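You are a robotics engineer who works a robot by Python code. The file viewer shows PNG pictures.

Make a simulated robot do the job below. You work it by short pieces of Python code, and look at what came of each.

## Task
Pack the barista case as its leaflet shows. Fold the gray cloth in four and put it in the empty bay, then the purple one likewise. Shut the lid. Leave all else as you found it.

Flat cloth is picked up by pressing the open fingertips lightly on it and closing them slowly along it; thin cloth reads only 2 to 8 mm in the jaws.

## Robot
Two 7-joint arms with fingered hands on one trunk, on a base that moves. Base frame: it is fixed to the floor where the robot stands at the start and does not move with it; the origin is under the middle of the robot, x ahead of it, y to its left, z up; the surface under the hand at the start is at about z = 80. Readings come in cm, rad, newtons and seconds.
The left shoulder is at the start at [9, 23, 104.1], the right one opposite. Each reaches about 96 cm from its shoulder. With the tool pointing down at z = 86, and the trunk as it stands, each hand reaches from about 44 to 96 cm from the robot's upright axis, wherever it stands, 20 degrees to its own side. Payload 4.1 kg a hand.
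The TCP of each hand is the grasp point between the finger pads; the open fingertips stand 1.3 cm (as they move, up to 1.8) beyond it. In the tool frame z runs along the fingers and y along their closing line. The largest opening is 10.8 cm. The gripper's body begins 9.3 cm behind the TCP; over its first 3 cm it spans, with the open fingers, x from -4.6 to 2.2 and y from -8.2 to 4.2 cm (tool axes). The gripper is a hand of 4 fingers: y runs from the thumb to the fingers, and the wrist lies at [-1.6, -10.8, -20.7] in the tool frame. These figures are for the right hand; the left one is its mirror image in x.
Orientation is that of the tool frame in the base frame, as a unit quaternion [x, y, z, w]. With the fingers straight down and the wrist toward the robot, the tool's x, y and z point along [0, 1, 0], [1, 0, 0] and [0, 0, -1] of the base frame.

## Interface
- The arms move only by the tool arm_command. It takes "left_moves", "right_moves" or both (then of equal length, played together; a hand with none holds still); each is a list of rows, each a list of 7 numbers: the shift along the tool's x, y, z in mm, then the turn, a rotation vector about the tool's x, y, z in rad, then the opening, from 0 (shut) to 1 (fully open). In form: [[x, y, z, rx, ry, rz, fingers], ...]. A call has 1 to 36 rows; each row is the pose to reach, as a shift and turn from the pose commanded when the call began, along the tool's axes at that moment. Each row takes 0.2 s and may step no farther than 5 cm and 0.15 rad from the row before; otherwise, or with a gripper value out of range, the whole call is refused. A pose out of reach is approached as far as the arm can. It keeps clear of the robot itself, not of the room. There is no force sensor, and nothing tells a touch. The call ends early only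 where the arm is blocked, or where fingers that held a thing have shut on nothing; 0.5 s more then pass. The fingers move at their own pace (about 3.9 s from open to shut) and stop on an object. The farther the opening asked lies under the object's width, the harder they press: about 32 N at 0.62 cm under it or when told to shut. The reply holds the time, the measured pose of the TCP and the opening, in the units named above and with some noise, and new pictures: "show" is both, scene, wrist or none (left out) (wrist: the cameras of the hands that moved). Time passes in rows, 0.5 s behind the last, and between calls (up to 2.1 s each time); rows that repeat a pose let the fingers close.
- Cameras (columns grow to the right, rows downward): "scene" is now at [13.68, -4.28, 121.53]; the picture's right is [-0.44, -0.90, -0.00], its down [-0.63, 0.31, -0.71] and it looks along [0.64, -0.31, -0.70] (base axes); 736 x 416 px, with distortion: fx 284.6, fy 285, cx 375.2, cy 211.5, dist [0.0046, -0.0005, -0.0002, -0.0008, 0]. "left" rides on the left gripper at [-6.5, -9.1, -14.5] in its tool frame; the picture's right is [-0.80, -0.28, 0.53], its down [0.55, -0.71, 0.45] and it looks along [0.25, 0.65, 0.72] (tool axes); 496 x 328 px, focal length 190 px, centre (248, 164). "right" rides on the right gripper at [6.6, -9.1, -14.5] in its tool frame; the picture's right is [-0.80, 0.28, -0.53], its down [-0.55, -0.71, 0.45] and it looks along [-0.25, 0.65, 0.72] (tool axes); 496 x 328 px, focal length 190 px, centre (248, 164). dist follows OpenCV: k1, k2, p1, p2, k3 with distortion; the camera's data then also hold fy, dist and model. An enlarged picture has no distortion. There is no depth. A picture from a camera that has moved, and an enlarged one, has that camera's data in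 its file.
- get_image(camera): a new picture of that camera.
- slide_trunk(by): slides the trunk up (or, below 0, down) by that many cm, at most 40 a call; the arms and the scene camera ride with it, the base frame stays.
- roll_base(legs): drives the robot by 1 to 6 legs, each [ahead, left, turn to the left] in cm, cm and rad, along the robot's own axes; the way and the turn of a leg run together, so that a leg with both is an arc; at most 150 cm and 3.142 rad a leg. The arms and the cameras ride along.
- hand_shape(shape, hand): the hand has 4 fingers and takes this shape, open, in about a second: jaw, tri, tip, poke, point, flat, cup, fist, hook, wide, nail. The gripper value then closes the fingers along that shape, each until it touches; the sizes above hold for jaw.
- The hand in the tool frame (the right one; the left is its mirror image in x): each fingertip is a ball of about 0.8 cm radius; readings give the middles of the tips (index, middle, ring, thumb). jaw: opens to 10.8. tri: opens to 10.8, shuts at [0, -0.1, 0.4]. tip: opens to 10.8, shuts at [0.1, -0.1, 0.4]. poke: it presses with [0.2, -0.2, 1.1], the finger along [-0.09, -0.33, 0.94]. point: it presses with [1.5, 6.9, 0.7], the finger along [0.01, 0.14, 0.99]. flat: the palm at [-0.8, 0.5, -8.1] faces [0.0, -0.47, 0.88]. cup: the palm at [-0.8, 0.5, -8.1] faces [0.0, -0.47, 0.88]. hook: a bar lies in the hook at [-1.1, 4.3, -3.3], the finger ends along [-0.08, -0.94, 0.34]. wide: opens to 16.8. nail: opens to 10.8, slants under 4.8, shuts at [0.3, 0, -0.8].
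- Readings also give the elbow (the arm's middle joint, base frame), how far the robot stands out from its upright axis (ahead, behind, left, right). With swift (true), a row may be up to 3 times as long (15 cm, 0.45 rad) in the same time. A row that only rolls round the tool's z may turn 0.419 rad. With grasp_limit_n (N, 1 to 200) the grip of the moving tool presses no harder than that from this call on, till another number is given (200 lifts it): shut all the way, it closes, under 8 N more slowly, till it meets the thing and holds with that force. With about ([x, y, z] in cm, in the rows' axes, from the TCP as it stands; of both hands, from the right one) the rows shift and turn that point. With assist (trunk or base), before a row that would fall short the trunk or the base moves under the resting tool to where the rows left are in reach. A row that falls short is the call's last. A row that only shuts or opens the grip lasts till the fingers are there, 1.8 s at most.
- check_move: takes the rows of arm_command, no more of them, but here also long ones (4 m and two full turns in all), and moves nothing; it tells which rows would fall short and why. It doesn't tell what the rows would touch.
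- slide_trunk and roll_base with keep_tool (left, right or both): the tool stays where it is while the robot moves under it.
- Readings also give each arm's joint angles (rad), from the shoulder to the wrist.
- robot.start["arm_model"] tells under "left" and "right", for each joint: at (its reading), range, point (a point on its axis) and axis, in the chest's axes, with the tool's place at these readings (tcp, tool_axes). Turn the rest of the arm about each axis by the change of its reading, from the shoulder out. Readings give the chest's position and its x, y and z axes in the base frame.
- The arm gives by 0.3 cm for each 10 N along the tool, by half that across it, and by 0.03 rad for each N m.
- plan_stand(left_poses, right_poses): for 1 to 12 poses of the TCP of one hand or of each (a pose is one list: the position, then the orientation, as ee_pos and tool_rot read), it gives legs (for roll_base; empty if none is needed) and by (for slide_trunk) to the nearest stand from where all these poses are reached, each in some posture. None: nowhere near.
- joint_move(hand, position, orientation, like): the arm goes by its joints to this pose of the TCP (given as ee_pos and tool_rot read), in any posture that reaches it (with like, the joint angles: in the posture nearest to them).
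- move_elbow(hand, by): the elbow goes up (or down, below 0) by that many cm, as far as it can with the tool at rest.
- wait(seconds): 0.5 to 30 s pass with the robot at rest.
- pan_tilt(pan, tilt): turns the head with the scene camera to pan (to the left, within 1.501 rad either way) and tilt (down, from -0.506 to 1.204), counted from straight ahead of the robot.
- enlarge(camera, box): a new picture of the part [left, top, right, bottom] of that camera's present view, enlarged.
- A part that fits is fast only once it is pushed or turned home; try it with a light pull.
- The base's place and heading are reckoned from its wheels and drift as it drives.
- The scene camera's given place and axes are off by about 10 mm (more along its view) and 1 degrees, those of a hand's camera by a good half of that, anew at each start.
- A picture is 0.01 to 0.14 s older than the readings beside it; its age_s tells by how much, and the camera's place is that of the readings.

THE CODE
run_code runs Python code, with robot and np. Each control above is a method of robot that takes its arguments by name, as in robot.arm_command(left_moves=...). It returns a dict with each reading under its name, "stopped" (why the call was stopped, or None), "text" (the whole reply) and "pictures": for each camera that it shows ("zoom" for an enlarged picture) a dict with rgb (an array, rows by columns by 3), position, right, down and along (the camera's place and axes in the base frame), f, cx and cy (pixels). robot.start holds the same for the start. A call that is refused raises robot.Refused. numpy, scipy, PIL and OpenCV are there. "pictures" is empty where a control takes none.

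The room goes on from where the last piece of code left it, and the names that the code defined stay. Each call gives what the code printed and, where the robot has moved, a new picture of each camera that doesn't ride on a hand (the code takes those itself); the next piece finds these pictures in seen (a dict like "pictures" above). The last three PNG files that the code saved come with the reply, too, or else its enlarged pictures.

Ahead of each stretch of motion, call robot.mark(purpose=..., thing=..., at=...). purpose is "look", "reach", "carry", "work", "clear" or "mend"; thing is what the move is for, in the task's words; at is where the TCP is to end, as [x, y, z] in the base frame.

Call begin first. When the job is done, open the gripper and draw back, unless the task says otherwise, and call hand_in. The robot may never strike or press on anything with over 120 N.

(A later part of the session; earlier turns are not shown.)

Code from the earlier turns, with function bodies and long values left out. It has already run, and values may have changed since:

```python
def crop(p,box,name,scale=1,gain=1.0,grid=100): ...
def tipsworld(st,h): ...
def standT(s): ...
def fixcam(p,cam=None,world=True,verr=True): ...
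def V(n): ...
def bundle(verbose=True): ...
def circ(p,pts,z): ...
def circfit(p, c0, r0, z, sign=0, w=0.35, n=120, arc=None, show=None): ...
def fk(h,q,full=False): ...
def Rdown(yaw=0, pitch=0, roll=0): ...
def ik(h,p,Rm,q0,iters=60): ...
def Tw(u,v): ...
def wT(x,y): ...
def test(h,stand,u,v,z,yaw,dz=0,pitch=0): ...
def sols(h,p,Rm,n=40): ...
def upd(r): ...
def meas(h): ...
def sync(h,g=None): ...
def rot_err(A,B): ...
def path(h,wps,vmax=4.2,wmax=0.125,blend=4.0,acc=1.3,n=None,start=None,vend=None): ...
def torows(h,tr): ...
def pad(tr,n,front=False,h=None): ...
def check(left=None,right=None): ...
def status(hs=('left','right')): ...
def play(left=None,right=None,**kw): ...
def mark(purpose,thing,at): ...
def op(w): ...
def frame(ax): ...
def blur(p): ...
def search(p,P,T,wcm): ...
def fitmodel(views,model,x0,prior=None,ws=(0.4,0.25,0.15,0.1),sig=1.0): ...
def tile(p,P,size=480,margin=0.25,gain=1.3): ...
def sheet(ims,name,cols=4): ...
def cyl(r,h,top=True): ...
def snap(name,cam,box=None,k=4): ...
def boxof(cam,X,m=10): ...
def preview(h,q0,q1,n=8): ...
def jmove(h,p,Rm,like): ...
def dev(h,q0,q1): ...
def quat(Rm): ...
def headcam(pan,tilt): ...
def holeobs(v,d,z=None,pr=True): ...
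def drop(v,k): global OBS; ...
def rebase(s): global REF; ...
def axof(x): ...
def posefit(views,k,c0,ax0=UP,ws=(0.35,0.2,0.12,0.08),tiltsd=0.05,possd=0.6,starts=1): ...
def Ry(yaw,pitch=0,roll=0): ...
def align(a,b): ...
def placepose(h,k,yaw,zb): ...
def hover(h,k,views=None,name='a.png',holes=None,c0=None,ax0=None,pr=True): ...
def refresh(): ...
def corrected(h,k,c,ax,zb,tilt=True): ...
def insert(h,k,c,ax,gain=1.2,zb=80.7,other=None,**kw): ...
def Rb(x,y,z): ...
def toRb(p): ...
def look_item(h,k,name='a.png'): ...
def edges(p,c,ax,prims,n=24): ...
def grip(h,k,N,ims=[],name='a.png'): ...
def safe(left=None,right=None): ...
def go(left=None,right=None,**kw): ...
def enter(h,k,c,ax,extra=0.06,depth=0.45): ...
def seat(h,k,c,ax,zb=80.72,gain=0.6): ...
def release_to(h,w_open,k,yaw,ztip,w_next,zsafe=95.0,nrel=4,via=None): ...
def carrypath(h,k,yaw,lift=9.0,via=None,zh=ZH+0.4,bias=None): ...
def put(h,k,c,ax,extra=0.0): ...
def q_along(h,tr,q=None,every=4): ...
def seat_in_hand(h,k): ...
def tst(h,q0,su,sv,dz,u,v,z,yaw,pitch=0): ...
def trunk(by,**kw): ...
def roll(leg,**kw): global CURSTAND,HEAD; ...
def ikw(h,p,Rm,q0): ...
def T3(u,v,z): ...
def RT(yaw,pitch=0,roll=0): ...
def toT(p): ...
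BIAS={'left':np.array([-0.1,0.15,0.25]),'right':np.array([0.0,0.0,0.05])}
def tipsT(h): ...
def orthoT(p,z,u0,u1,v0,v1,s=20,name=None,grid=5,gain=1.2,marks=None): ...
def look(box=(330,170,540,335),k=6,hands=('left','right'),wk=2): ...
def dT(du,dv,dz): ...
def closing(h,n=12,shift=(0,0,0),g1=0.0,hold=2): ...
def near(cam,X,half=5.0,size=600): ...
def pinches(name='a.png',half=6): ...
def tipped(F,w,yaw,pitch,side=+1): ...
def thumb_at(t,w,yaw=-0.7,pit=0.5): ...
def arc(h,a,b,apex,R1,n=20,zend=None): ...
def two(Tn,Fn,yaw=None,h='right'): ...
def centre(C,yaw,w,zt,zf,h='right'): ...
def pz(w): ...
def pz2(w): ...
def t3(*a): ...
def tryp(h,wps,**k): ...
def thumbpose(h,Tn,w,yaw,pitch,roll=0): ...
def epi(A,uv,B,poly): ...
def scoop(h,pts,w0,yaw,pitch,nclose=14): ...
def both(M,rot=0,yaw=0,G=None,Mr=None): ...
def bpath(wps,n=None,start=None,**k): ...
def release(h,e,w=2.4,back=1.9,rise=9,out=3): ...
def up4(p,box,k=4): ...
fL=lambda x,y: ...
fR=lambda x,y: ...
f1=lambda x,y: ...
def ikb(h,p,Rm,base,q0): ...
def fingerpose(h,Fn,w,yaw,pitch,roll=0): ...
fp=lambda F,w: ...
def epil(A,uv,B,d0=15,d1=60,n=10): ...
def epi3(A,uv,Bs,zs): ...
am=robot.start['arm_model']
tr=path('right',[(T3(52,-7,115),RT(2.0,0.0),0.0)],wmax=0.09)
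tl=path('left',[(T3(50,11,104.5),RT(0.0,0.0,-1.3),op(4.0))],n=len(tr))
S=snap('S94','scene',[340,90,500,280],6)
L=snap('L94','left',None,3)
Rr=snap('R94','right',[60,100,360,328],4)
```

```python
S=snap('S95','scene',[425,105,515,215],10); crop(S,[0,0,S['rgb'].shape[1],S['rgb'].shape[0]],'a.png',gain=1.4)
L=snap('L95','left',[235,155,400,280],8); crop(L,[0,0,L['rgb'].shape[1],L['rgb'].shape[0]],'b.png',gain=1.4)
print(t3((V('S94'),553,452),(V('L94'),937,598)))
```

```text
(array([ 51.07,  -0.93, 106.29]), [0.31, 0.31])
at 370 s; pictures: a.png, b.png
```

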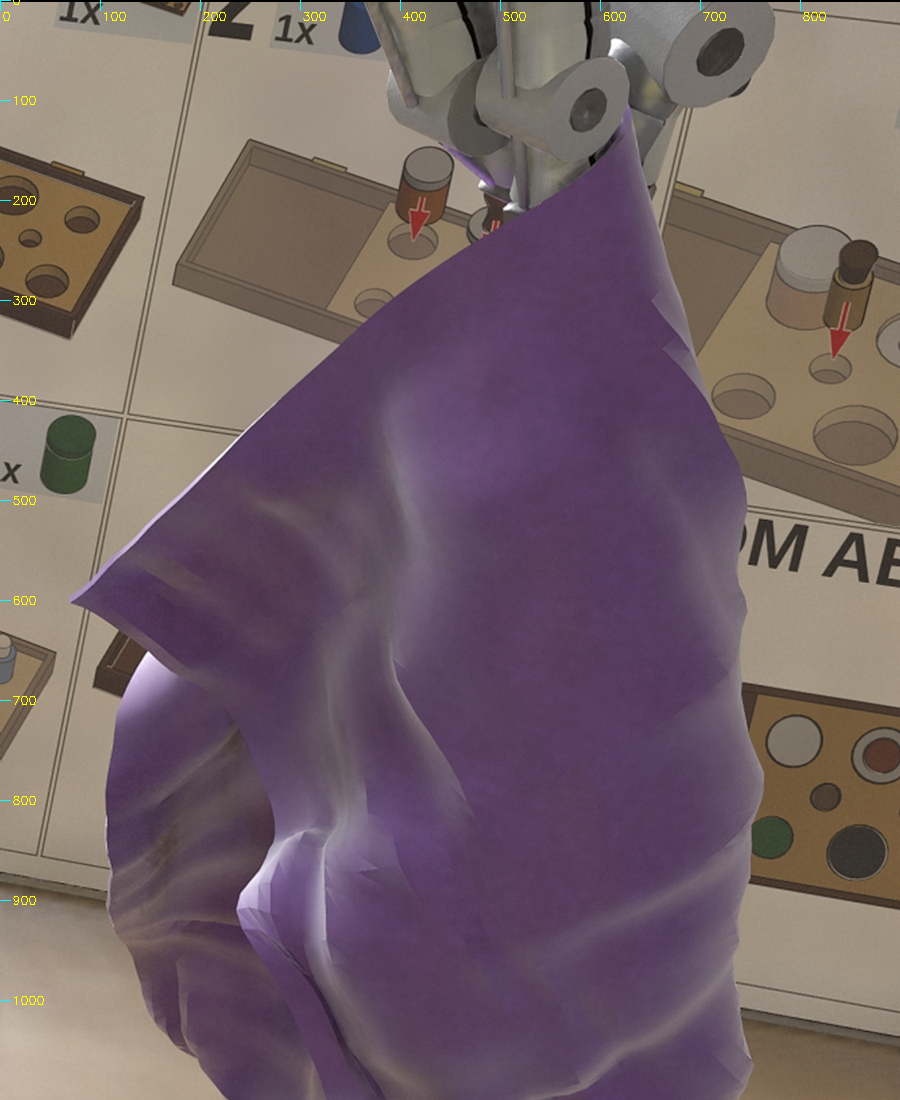

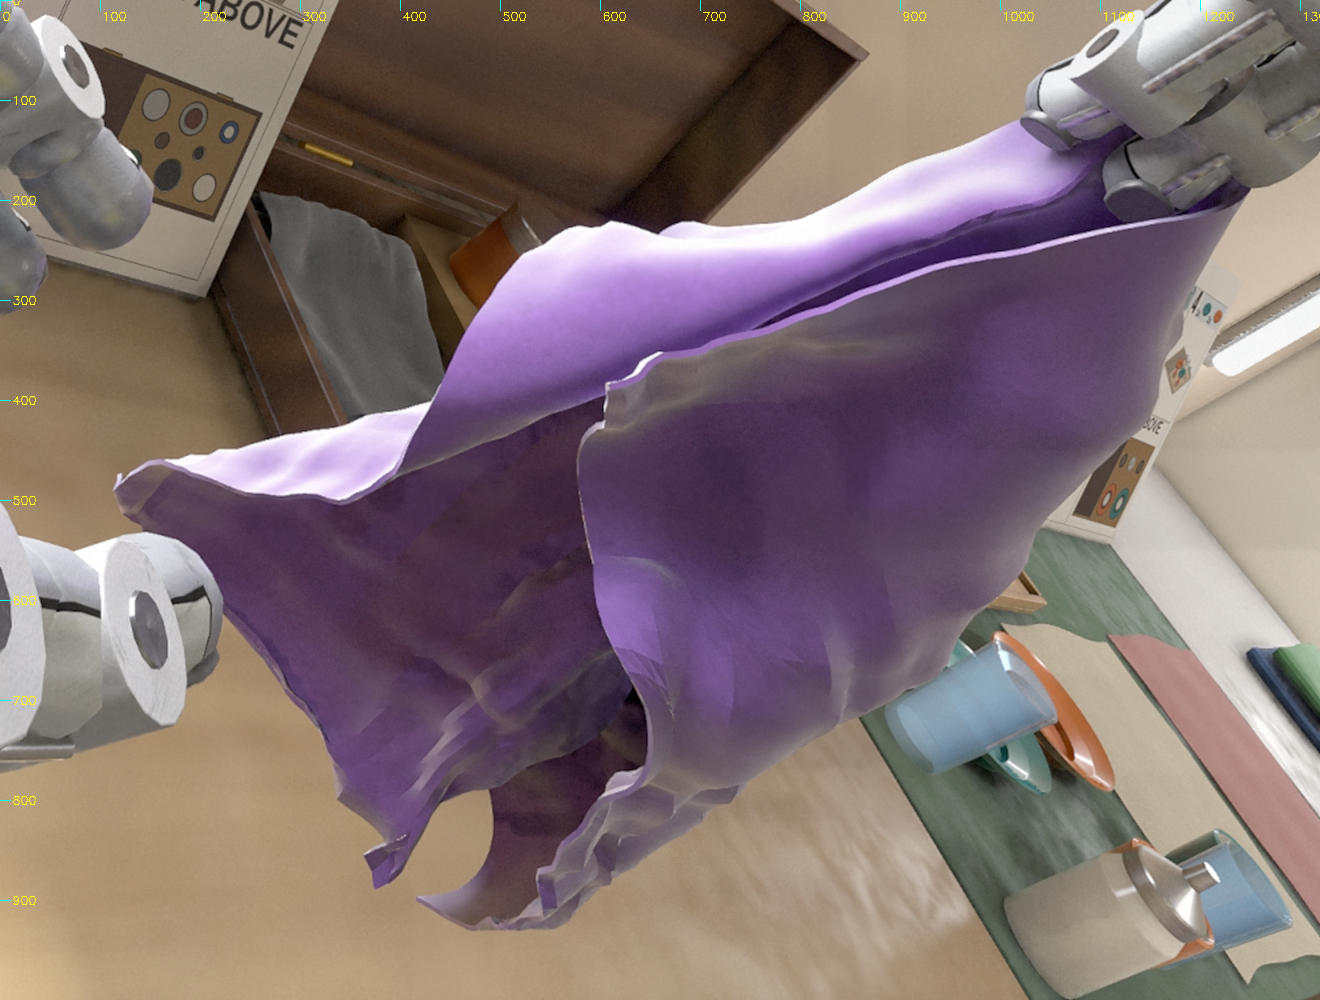

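```python
Q=t3((S,70,602),(L,607,385)); print('Q',Q)
polyL=[(607,385),(660,355),(740,333),(850,292),(940,262),(1060,240),(1140,222),(1230,205)]
for uv in [(130,540),(200,470),(300,375),(400,292),(500,225),(580,175)]: print(uv,epi(S,uv,L,polyL))
polyL2=[(607,385),(605,425),(582,450),(585,530),(598,610),(635,690),(648,750),(640,770),(600,790),(540,875)]
for uv in [(110,625),(150,652),(200,680),(240,725),(270,800),(275,835),(240,910)]: print(uv,epi(S,uv,L,polyL2))
print(tipsT('right'))
```

```text
Q (array([ 50.86,  -0.87, 106.1 ]), [0.02, 0.02])
(130, 540) (0.0, array([ 50.94,  -1.7 , 107.43]))
(200, 470) (0.01, array([ 50.76,  -2.64, 109.03]))
(300, 375) (0.01, array([ 50.61,  -3.92, 111.05]))
(400, 292) (0.01, array([ 50.16,  -5.13, 112.88]))
(500, 225) (0.01, array([ 49.92,  -6.33, 114.25]))
(580, 175) (0.1, array([ 49.89,  -7.27, 115.08]))
(110, 625) (0.0, array([ 50.96,  -1.62, 105.67]))
(150, 652) (0.0, array([ 51.06,  -2.38, 105.2 ]))
(200, 680) (0.0, array([ 51.29,  -3.33, 104.64]))
(240, 725) (0.0, array([ 51.51,  -4.19, 103.72]))
(270, 800) (0.01, array([ 50.78,  -4.97, 102.73]))
(275, 835) (0.01, array([ 50.28,  -5.17, 102.35]))
(240, 910) (0.01, array([ 48.28,  -4.79, 102.03]))
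[[ 51.06  -7.29 114.46]
 [ 52.81  -6.72 114.42]
 [ 52.22  -7.74 114.45]]
at 370 s; pictures: none, as the robot has not moved
```

```python
RL=RT(0.0,0.0,-1.02); zt=RL[:,2]
pQ=T3(51.0,-2.67,107.2)-BIAS['left']
tl=path('left',[(pQ-zt*5.5,RL,op(3.0),2.2),(pQ,RL,op(3.0),1.2)],blend=2.0)
print(len(tl)); q_along('left',tl)
mark('reach','purple cloth',pQ)
go(left=tl)
print(tipsT('left'))
X=T3(51,-2.9,107)
sheet([near(c,X,7,660) for c in ('scene','left','right')],'c.png',3)
```

```text
11
    [ 59.  10. 108.] [ 1.32  1.39 -1.35  1.96 -1.28  0.18 -2.07] 0.0 [29. 56.  7.]
    [ 60.   5. 109.] [ 1.65  1.28 -1.55  1.95 -1.74  0.28 -1.47] 0.0 [33. 51. 13.]
    [ 60.   2. 107.] [ 1.6   1.2  -1.46  1.96 -1.97  0.35 -1.26] 0.0 [35. 50. 12.]
left [ 50.02  -9.39 107.31] dp [-0.3   0.05  0.36] dr [ 0.0048  0.003  -0.0026] w 3.2 q [ 1.5   1.22 -1.33  1.98 -1.91  0.41 -1.36] elb [31.8, 41.7, 122.4]
[[ 53.09  -3.64 107.83]
 [ 53.12  -2.71 106.35]
 [ 48.43  -2.97 107.09]]
at 374 s; pictures: scene, c.png
```

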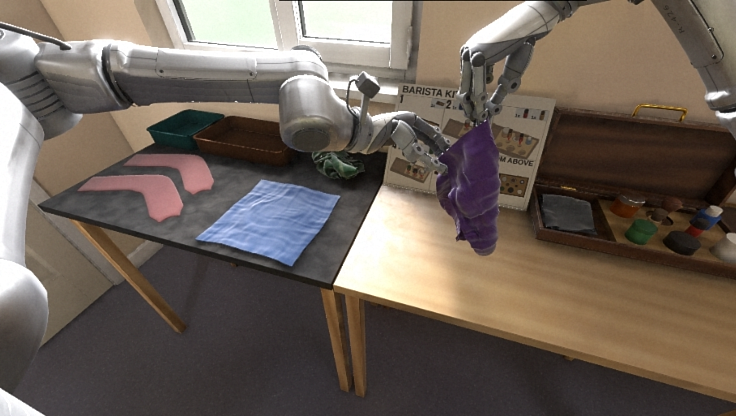

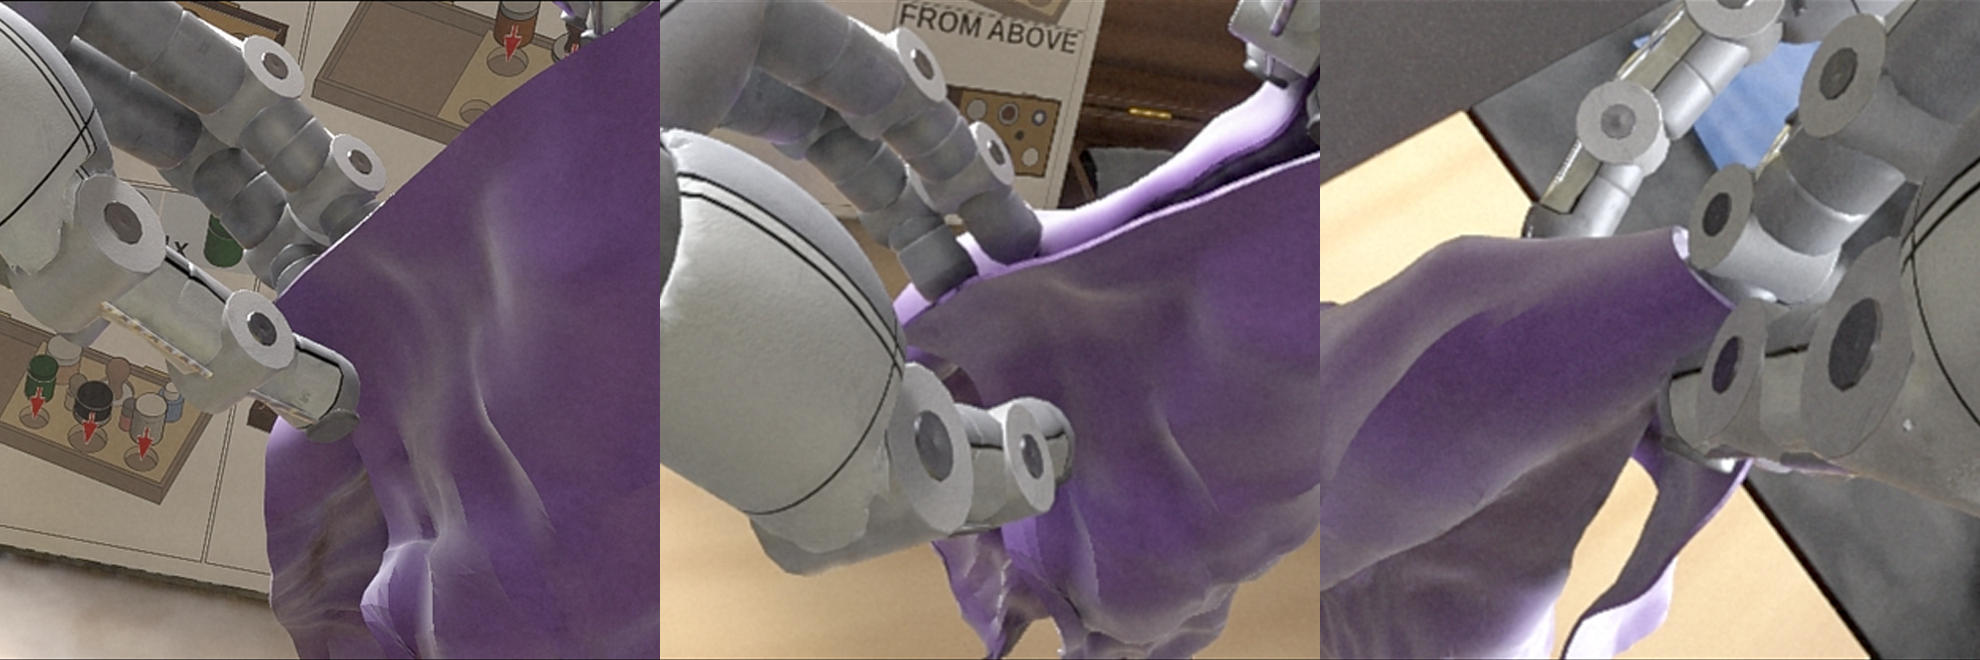

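```python
tl=[(pQ+dT(0.15,0,0)*s,RL,op(3.0*(1-s))) for s in np.linspace(0,1,8)[1:]]; tl+=[tl[-1]]
mark('reach','purple cloth',pQ)
go(left=tl)
print(tipsT('left'))
X=T3(51,-2.9,107)
sheet([near(c,X,7,660) for c in ('scene','left','right')],'c.png',3)
tl2=path('left',[(T3(50.5,0.5,112),RT(0.1,0,-0.5),0.0),(T3(50,1,118),RT(0.15,0,0.05),0.0)],wmax=0.09)
tr2=path('right',[(T3(51,-8.5,113),RT(1.1,0,0.2),0.0),(T3(51,-7.5,111.5),RT(0.35,0,0.55),0.0)],wmax=0.11)
n=max(len(tl2),len(tr2)); print(len(tl2),len(tr2))
q=q_along('right',tr2); q_along('left',tl2)
tr3=path('right',[(T3(52,-13,110),RT(0.35,0,0.8),op(3)),(T3(53,-18,102),RT(0.35,0,1.1),op(3.5))],start=tr2[-1]); q_along('right',tr3,q)
```

```text
left [ 50.17  -9.4  107.28] dp [-0.3   0.06  0.33] dr [ 0.0048  0.003  -0.0026] w 0.0 q [ 1.5   1.21 -1.33  1.97 -1.91  0.41 -1.36] elb [31.8, 41.7, 122.3]
[[ 51.19  -3.65 107.92]
 [ 51.19  -2.7  106.11]
 [ 50.25  -3.23 107.05]]
16 20
    [ 60.  -3. 114.] [ 1.46  0.65 -0.59  1.54  1.94 -1.66 -0.43] 0.0 [ 45. -35.   4.]
    [ 60.  -3. 114.] [ 1.4   0.75 -0.62  1.72  1.82 -1.51  0.01] 0.0 [ 44. -38.   3.]
    [ 59.  -3. 113.] [ 1.34  0.83 -0.66  1.88  1.67 -1.39  0.46] 0.0 [ 43. -42.   2.]
    [ 59.  -3. 112.] [ 1.27  0.88 -0.67  2.02  1.49 -1.28  0.95] 0.0 [ 41. -44.   0.]
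    [ 59.  -3. 111.] [ 1.22  0.89 -0.68  2.1   1.35 -1.27  1.25] 0.0 [ 40. -45.  -1.]
    [ 59.   3. 109.] [ 1.64  1.21 -1.38  1.96 -1.8   0.62 -1.46] 0.0 [35. 50. 13.]
    [ 59.   5. 112.] [ 1.86  1.16 -1.42  1.9  -1.68  0.99 -1.59] 0.0 [35. 47. 19.]
    [ 59.   6. 116.] [ 2.05  1.01 -1.48  1.74 -1.59  1.32 -1.75] 0.0 [36. 40. 24.]
    [ 58.   6. 118.] [ 2.14  0.91 -1.53  1.64 -1.57  1.49 -1.85] 0.0 [36. 36. 26.]
    [ 61.  -8. 109.] [ 0.96  0.98 -0.51  2.07  1.52 -1.06  1.1 ] 0.0 [ 35. -50.  -7.]
    [ 61. -13. 102.] [ 0.69  0.96 -0.38  1.96  1.75 -0.9   0.82] 0.0 [ 30. -52. -14.]
at 379 s; pictures: scene, c.png
```

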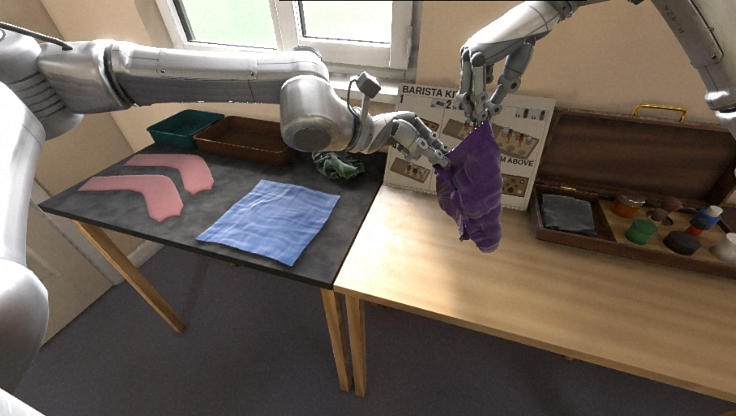

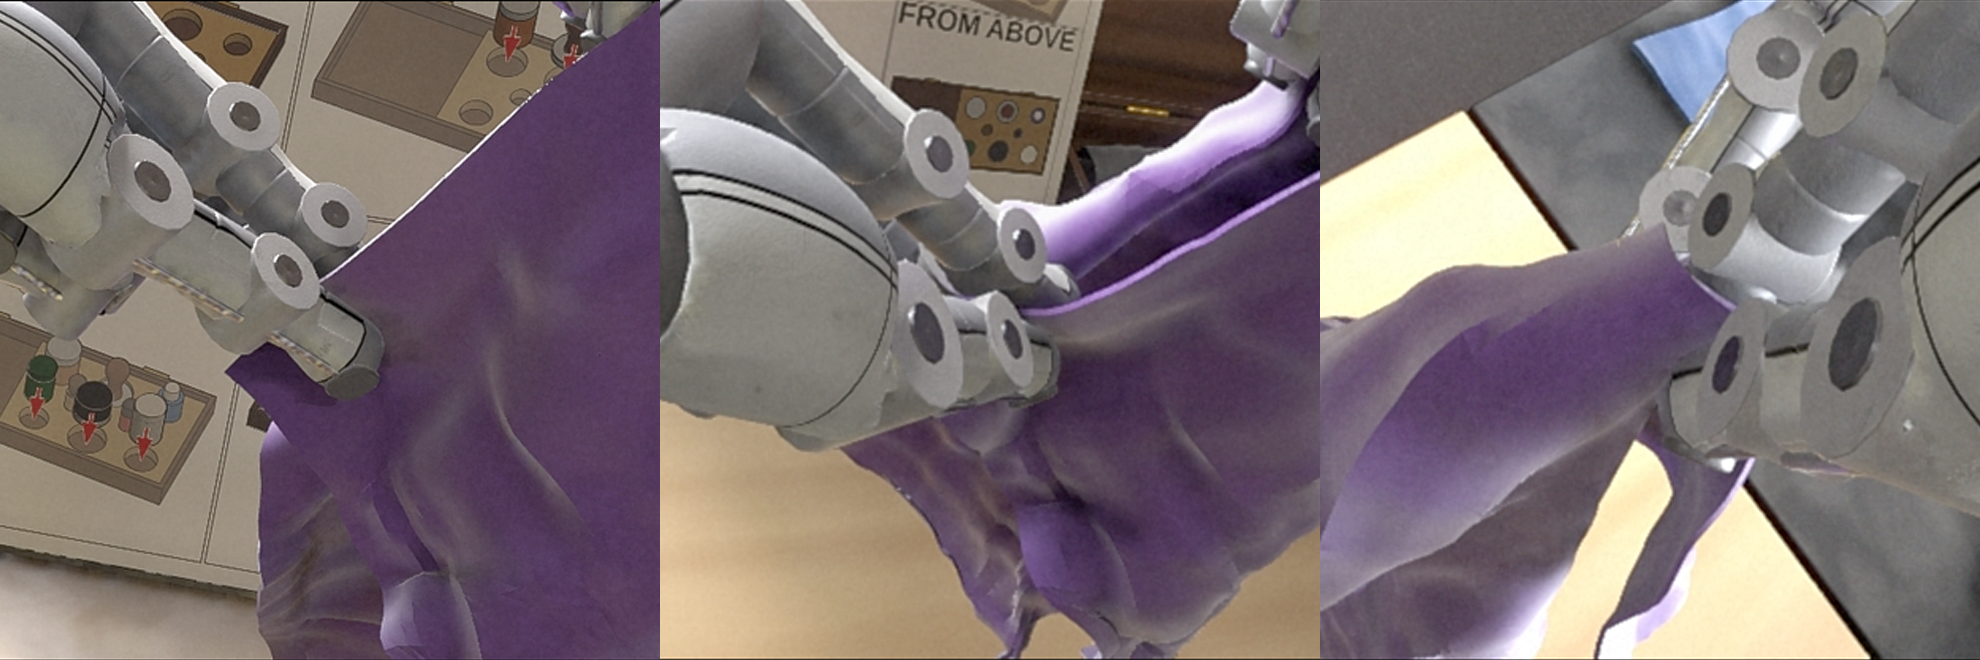

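```python
wl=[(T3(50.6,0.0,112),RT(0.1,0,-0.55),0.0),(T3(50.3,0.8,118),RT(0.15,0,-0.05),0.0)]
wr=[(T3(51.3,-8.7,113),RT(1.15,0,0.25),0.0),(T3(51,-7.6,112),RT(0.4,0,0.65),0.0)]
n=max(len(path('left',wl,wmax=0.125)),len(path('right',wr,wmax=0.125)))
tl=path('left',wl,n=n); tr=path('right',wr,n=n)
print(n,[round(float(np.linalg.norm(a[0]+BIAS['left']-b[0])),1) for a,b in zip(tl,tr)])
e=tr[-1]
tr+=[(e[0],e[1],op(x)) for x in (0.7,1.4,2.0)]
tr+=path('right',[(T3(52,-13,112.5),RT(0.35,0,0.85),op(3),2.0),(T3(53,-19,103),RT(0.35,0,1.1),op(3.5),3.0)],start=tr[-1],blend=3)
mark('reach','purple cloth',tr[-1][0])
go(left=tl,right=tr)
print(tipsT('left'),tipsT('right'))
```

```text
17 [8.9, 8.7, 8.4, 8.1, 7.9, 7.9, 8.2, 8.6, 8.8, 8.9, 9.1, 9.4, 9.8, 10.1, 10.4, 10.5, 10.6]
left [ 49.68  -5.75 118.3 ] dp [-0.3   0.01  0.3 ] dr [ 0.0019 -0.0024 -0.0038] w 0.0 q [ 2.12  0.97 -1.5   1.68 -1.56  1.42 -1.81] elb [31.2, 29.3, 138.7]
right [ 50.11 -25.82 102.91] dp [ 0.04 -0.08 -0.09] dr [ 0.0022 -0.0033 -0.0022] w 3.43 q [ 0.72  1.03 -0.42  1.96  1.81 -0.85  0.81] elb [13.3, -60.7, 101.4]
[[ 50.35  -0.48 118.04]
 [ 49.91   2.07 117.84]
 [ 49.45   0.64 117.91]] [[ 55.12 -17.45 103.66]
 [ 55.48 -18.29 101.81]
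 [ 50.6  -19.83 102.62]]
at 388 s; pictures: scene
```

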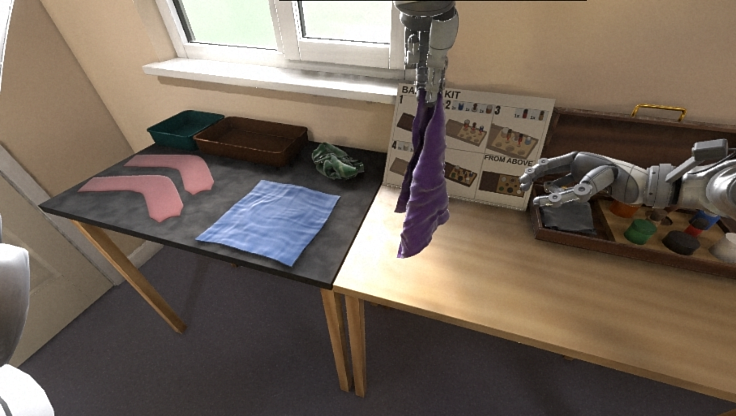

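```python
S=snap('S96','scene',[390,70,560,280],6); crop(S,[0,0,S['rgb'].shape[1],S['rgb'].shape[0]],'a.png',gain=1.4)
L=snap('L96','left',[160,100,460,328],4); crop(L,[0,0,L['rgb'].shape[1],L['rgb'].shape[0]],'b.png',gain=1.4)
Rr=snap('R96','right',None,3); crop(Rr,[0,0,Rr['rgb'].shape[1],Rr['rgb'].shape[0]],'c.png',gain=1.4)
```

```text
at 388 s; pictures: a.png, b.png, c.png
```

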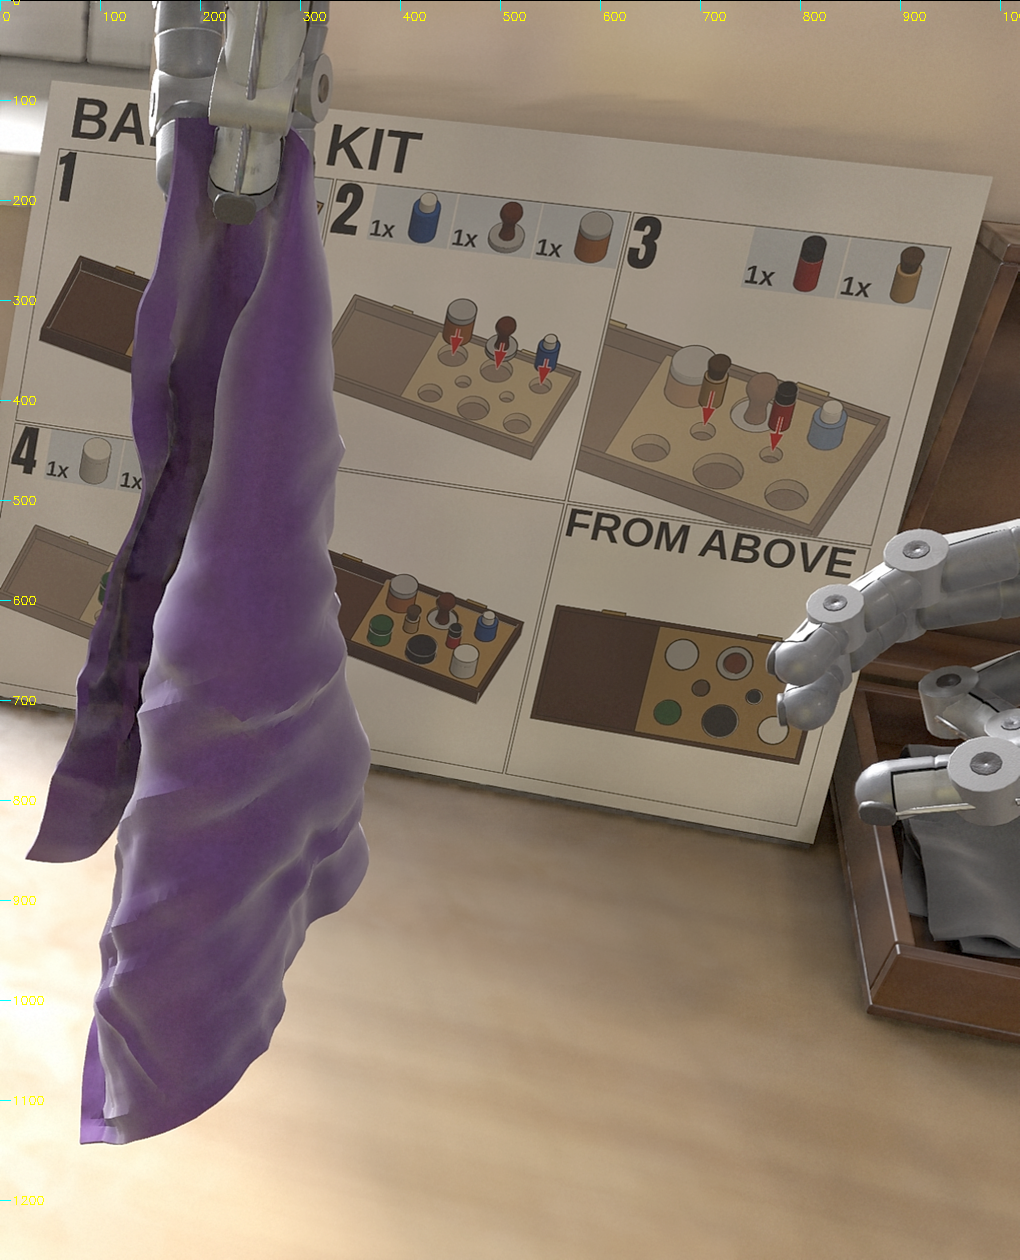

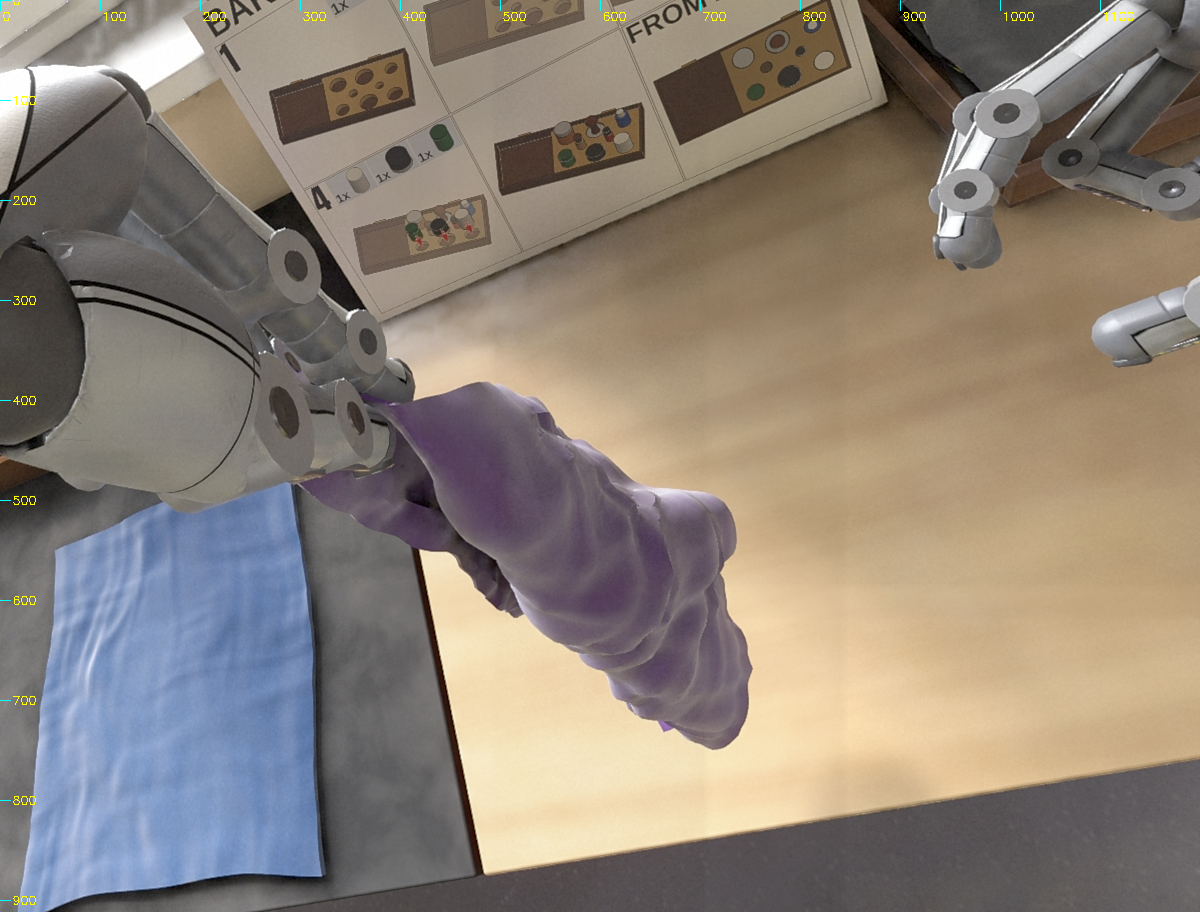

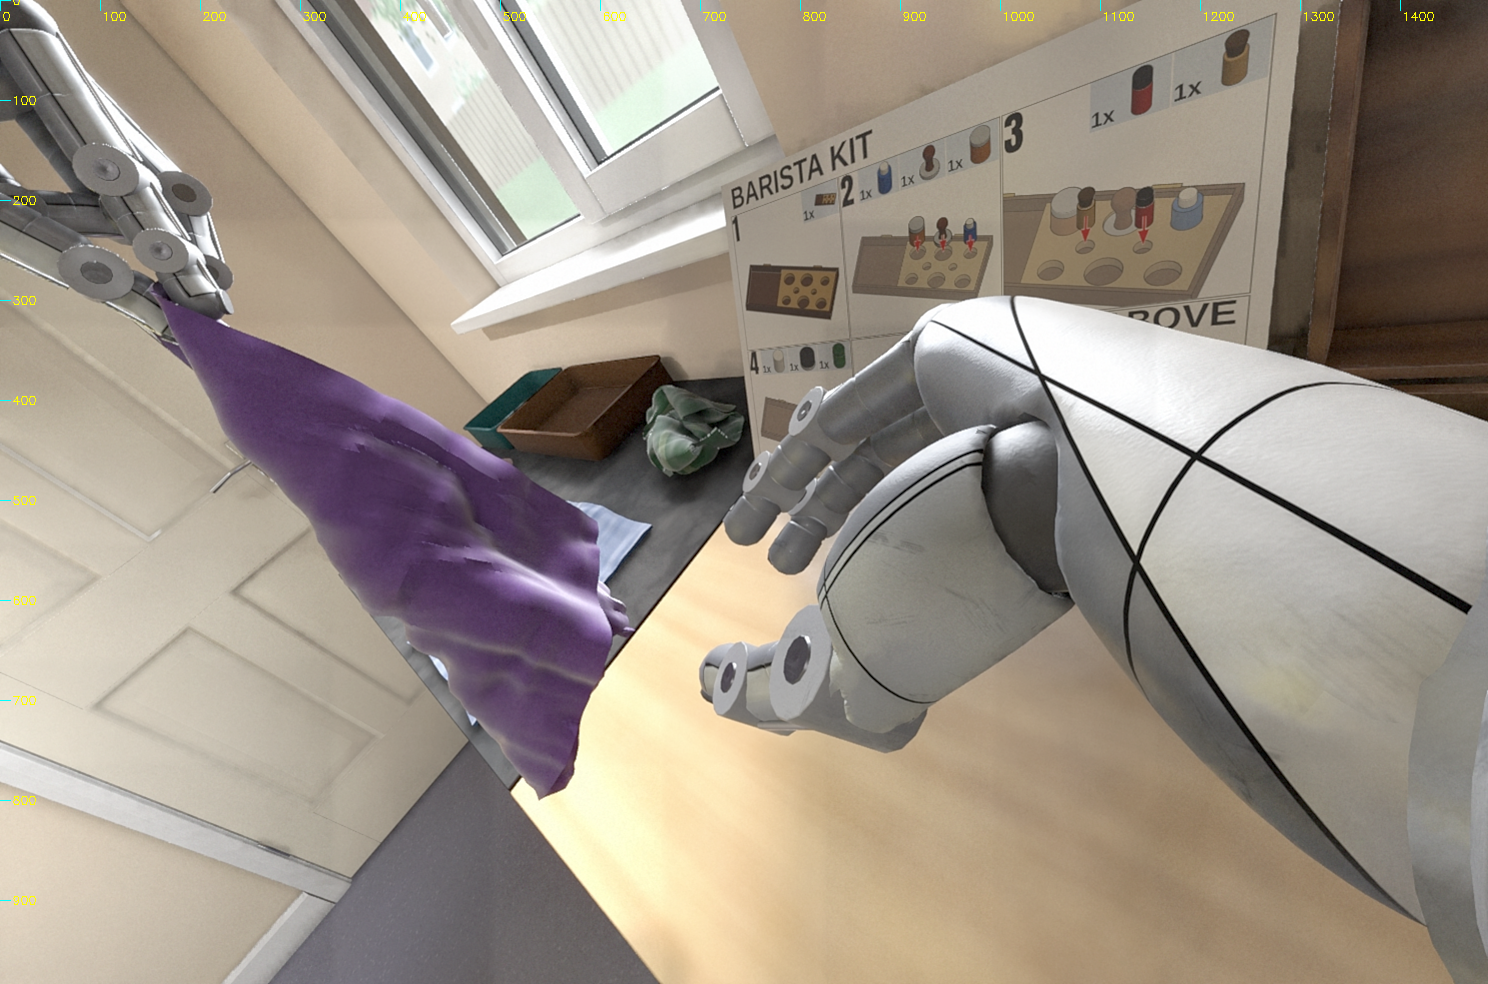

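```python
L2=snap('L97','left',[250,180,360,295],8); crop(L2,[0,0,L2['rgb'].shape[1],L2['rgb'].shape[0]],'b.png',gain=1.5)
R2=snap('R97','right',[40,85,230,275],6); crop(R2,[0,0,R2['rgb'].shape[1],R2['rgb'].shape[0]],'c.png',gain=1.6)
print('R 597,520'); epi3(Rr,(597,520),[S,L],np.arange(92,104,1.5))
print('S 27,858'); epi3(S,(27,858),[L,Rr],np.arange(92,104,1.5))
print('bottom',t3((S,80,1142),(L,665,731)))
```

```text
R 597,520
    [60.  13.9 92. ] [[-134.0, 697.0], [349.0, 472.0]]
    [59.2 10.9 93.5] [[-69.0, 691.0], [381.0, 463.0]]
    [58.4  8.  95. ] [[1.0, 684.0], [416.0, 453.0]]
    [57.6  5.  96.5] [[75.0, 677.0], [456.0, 441.0]]
    [56.7  2.  98. ] [[155.0, 670.0], [502.0, 428.0]]
    [55.9 -0.9 99.5] [[241.0, 662.0], [553.0, 413.0]]
    [ 55.1  -3.9 101. ] [[334.0, 653.0], [613.0, 395.0]]
    [ 54.3  -6.9 102.5] [[434.0, 644.0], [682.0, 375.0]]
S 27,858
    [52.3  5.3 92. ] [[507.0, 557.0], [584.0, 614.0]]
    [50.7  5.  93.5] [[512.0, 584.0], [557.0, 623.0]]
    [49.   4.6 95. ] [[517.0, 613.0], [526.0, 632.0]]
    [47.3  4.3 96.5] [[523.0, 647.0], [492.0, 641.0]]
    [45.6  4.  98. ] [[531.0, 685.0], [455.0, 652.0]]
    [43.9  3.7 99.5] [[539.0, 729.0], [414.0, 664.0]]
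    [ 42.3   3.3 101. ] [[548.0, 780.0], [368.0, 677.0]]
    [ 40.6   3.  102.5] [[560.0, 840.0], [317.0, 692.0]]
bottom (array([43.52,  1.08, 87.79]), [0.04, 0.04])
at 388 s; pictures: b.png, c.png
```

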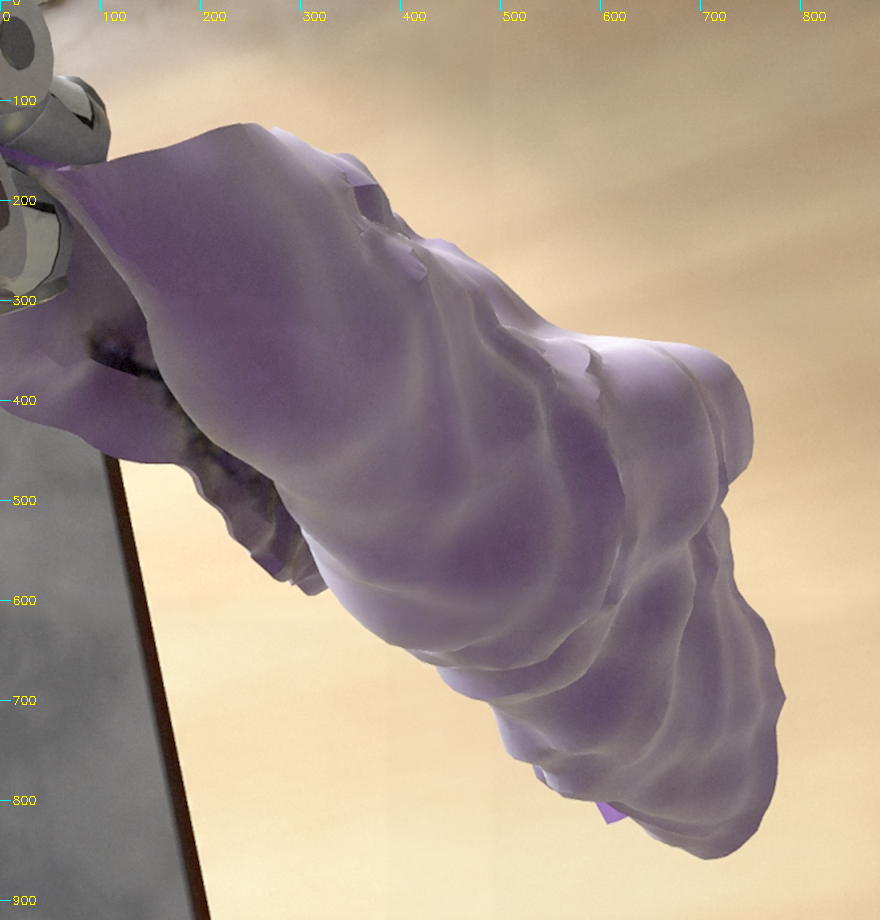

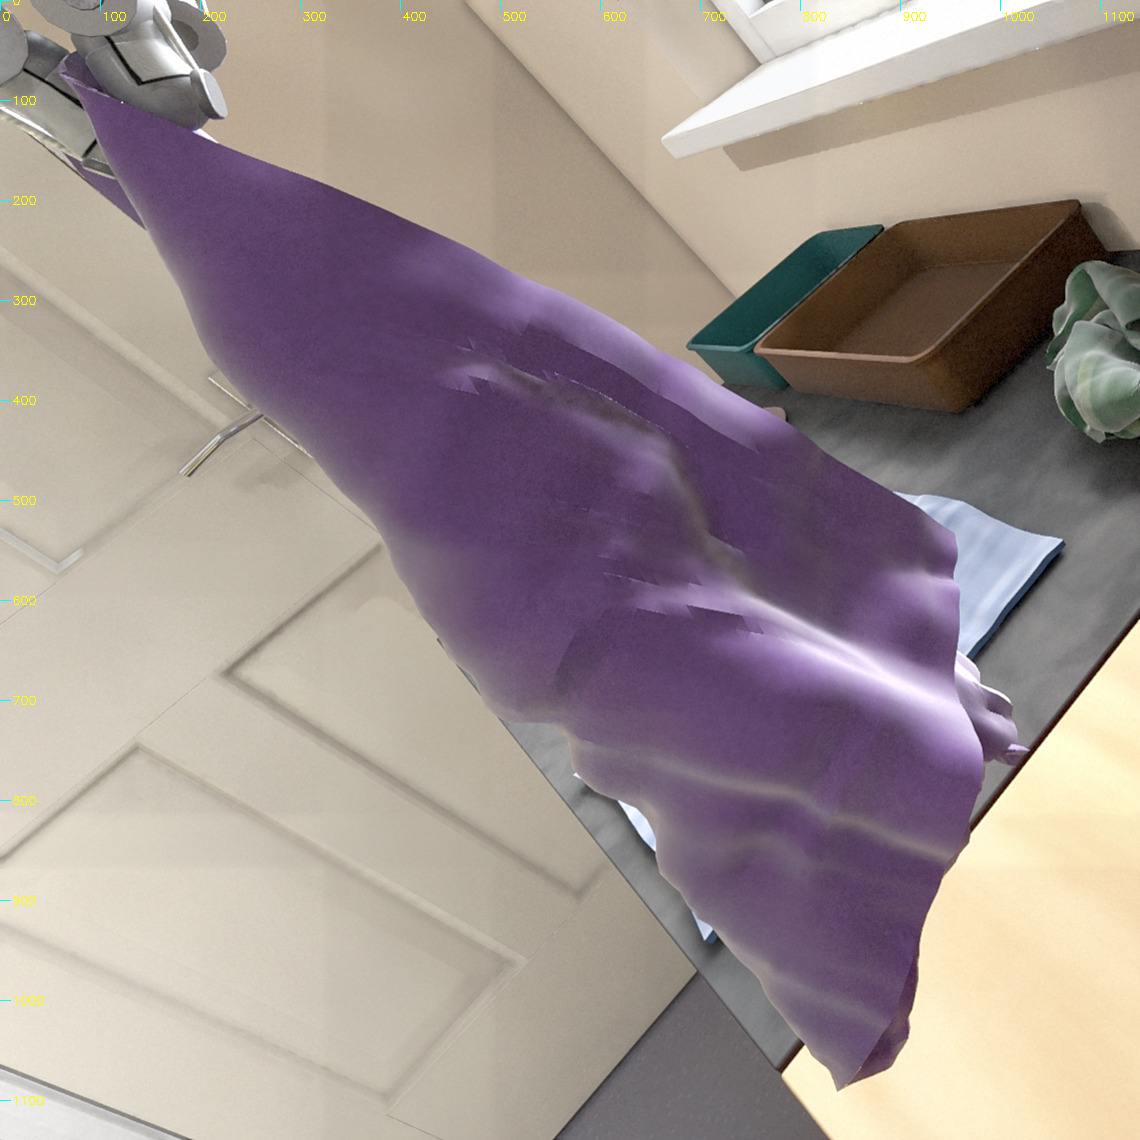

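```python
for pos,yaw in [((50.3,0.8,118),-0.8),((48,-2,118),-0.9),((47,-4,117),-1.0)]:
    t=path('left',[(T3(*pos),RT(yaw,0,-0.05),0.0)]); print(pos,yaw,tryp('left',[(T3(*pos),RT(yaw,0,-0.05),0.0)])); q_along('left',t,every=50)
for pos,yaw in [((56,-15,102),0.7),((57,-14,102),1.0),((58,-11,102),1.3)]:
    w=[(T3(*pos),RT(yaw,0,1.15),op(3.5))]; t=path('right',w); print(pos,yaw,tryp('right',w)); q_along('right',t,every=50)
```

```text
(50.3, 0.8, 118) -0.8 ok 11
    [ 59.   6. 118.] [ 1.78  1.05 -1.21  1.57 -1.27  1.18 -2.95] 0.0 [38. 44. 17.]
(48, -2, 118) -0.9 ok 12
    [ 56.   3. 118.] [ 1.74  0.99 -1.12  1.6  -1.29  1.22 -2.96] 0.0 [39. 43. 15.]
(47, -4, 117) -1.0 ok 13
    [ 55.   1. 117.] [ 1.48  0.75 -0.64  1.59 -1.57  1.55 -2.96] 0.2 [44. 38.  6.]
(56, -15, 102) 0.7 ok 6
    [ 64. -10. 102.] [ 0.92  0.77 -0.44  1.5   2.08 -1.24  0.39] 0.0 [ 38. -44. -12.]
(57, -14, 102) 1.0 ok 9
    [ 65.  -9. 102.] [ 1.12  0.61 -0.47  1.08  2.17 -1.61  0.12] 0.0 [ 43. -37.  -9.]
(58, -11, 102) 1.3 right hand would fall short: row 11 (row 11: joint 6 at its end (1 is at the shoulder); short by 0.5 cm and 0.052 rad; no clear posture reaches the last pose from here; it does with the base 10.0 cm ahead and 0.0 to the left; it does with the tool turned by [0.192, -0.087, -0.471] rad about the base axes; with assist the robot l
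    [ 66.  -6. 102.] [ 1.49  0.35 -0.65  0.28  2.19 -1.97 -0.33] 1.2 [ 47. -23.   2.]
at 388 s; pictures: scene
```

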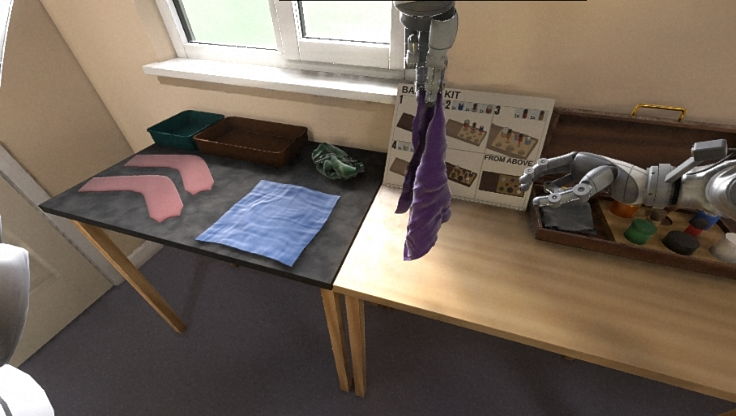

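```python
wl=[(T3(47,-1.5,118),RT(-0.88,0,-0.05),0.0)]
tl=path('left',wl,wmax=0.085)
tr=path('right',[(T3(55.5,-14.5,102.5),RT(0.8,0,1.15),op(3.5))],n=len(tl))
mark('reach','purple cloth',tr[-1][0])
go(left=tl,right=tr)
print(tipsT('left'),tipsT('right'))
```

```text
left [ 46.12  -7.43 118.28] dp [-0.28  0.18  0.28] dr [ 0.0061 -0.0004 -0.001 ] w 0.0 q [ 1.83  1.06 -1.24  1.67 -1.23  1.15 -2.93] elb [33.6, 34.3, 131.1]
right [ 53.19 -21.61 102.35] dp [ 0.05 -0.01 -0.15] dr [-0.0017 -0.0016 -0.0058] w 3.43 q [ 0.96  0.73 -0.43  1.44  2.11 -1.34  0.34] elb [24.0, -51.9, 101.3]
[[ 45.81  -2.3  118.02]
 [ 47.75  -0.6  117.82]
 [ 46.31  -1.07 117.96]] [[ 56.75 -12.16 103.13]
 [ 57.37 -12.71 101.24]
 [ 53.66 -16.23 102.08]]
at 392 s; pictures: scene
```

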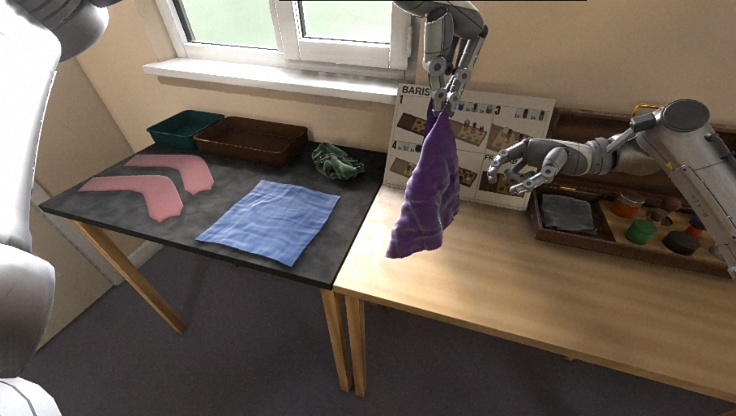

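```python
S=snap('S98','scene',[400,80,540,280],6); crop(S,[0,0,S['rgb'].shape[1],S['rgb'].shape[0]],'a.png',gain=1.4)
L=snap('L98','left',[220,140,400,310],6); crop(L,[0,0,L['rgb'].shape[1],L['rgb'].shape[0]],'b.png',gain=1.4)
Rr=snap('R98','right',[20,80,290,300],5); crop(Rr,[0,0,Rr['rgb'].shape[1],Rr['rgb'].shape[0]],'c.png',gain=1.4)
```

```text
at 394 s; pictures: a.png, b.png, c.png
```

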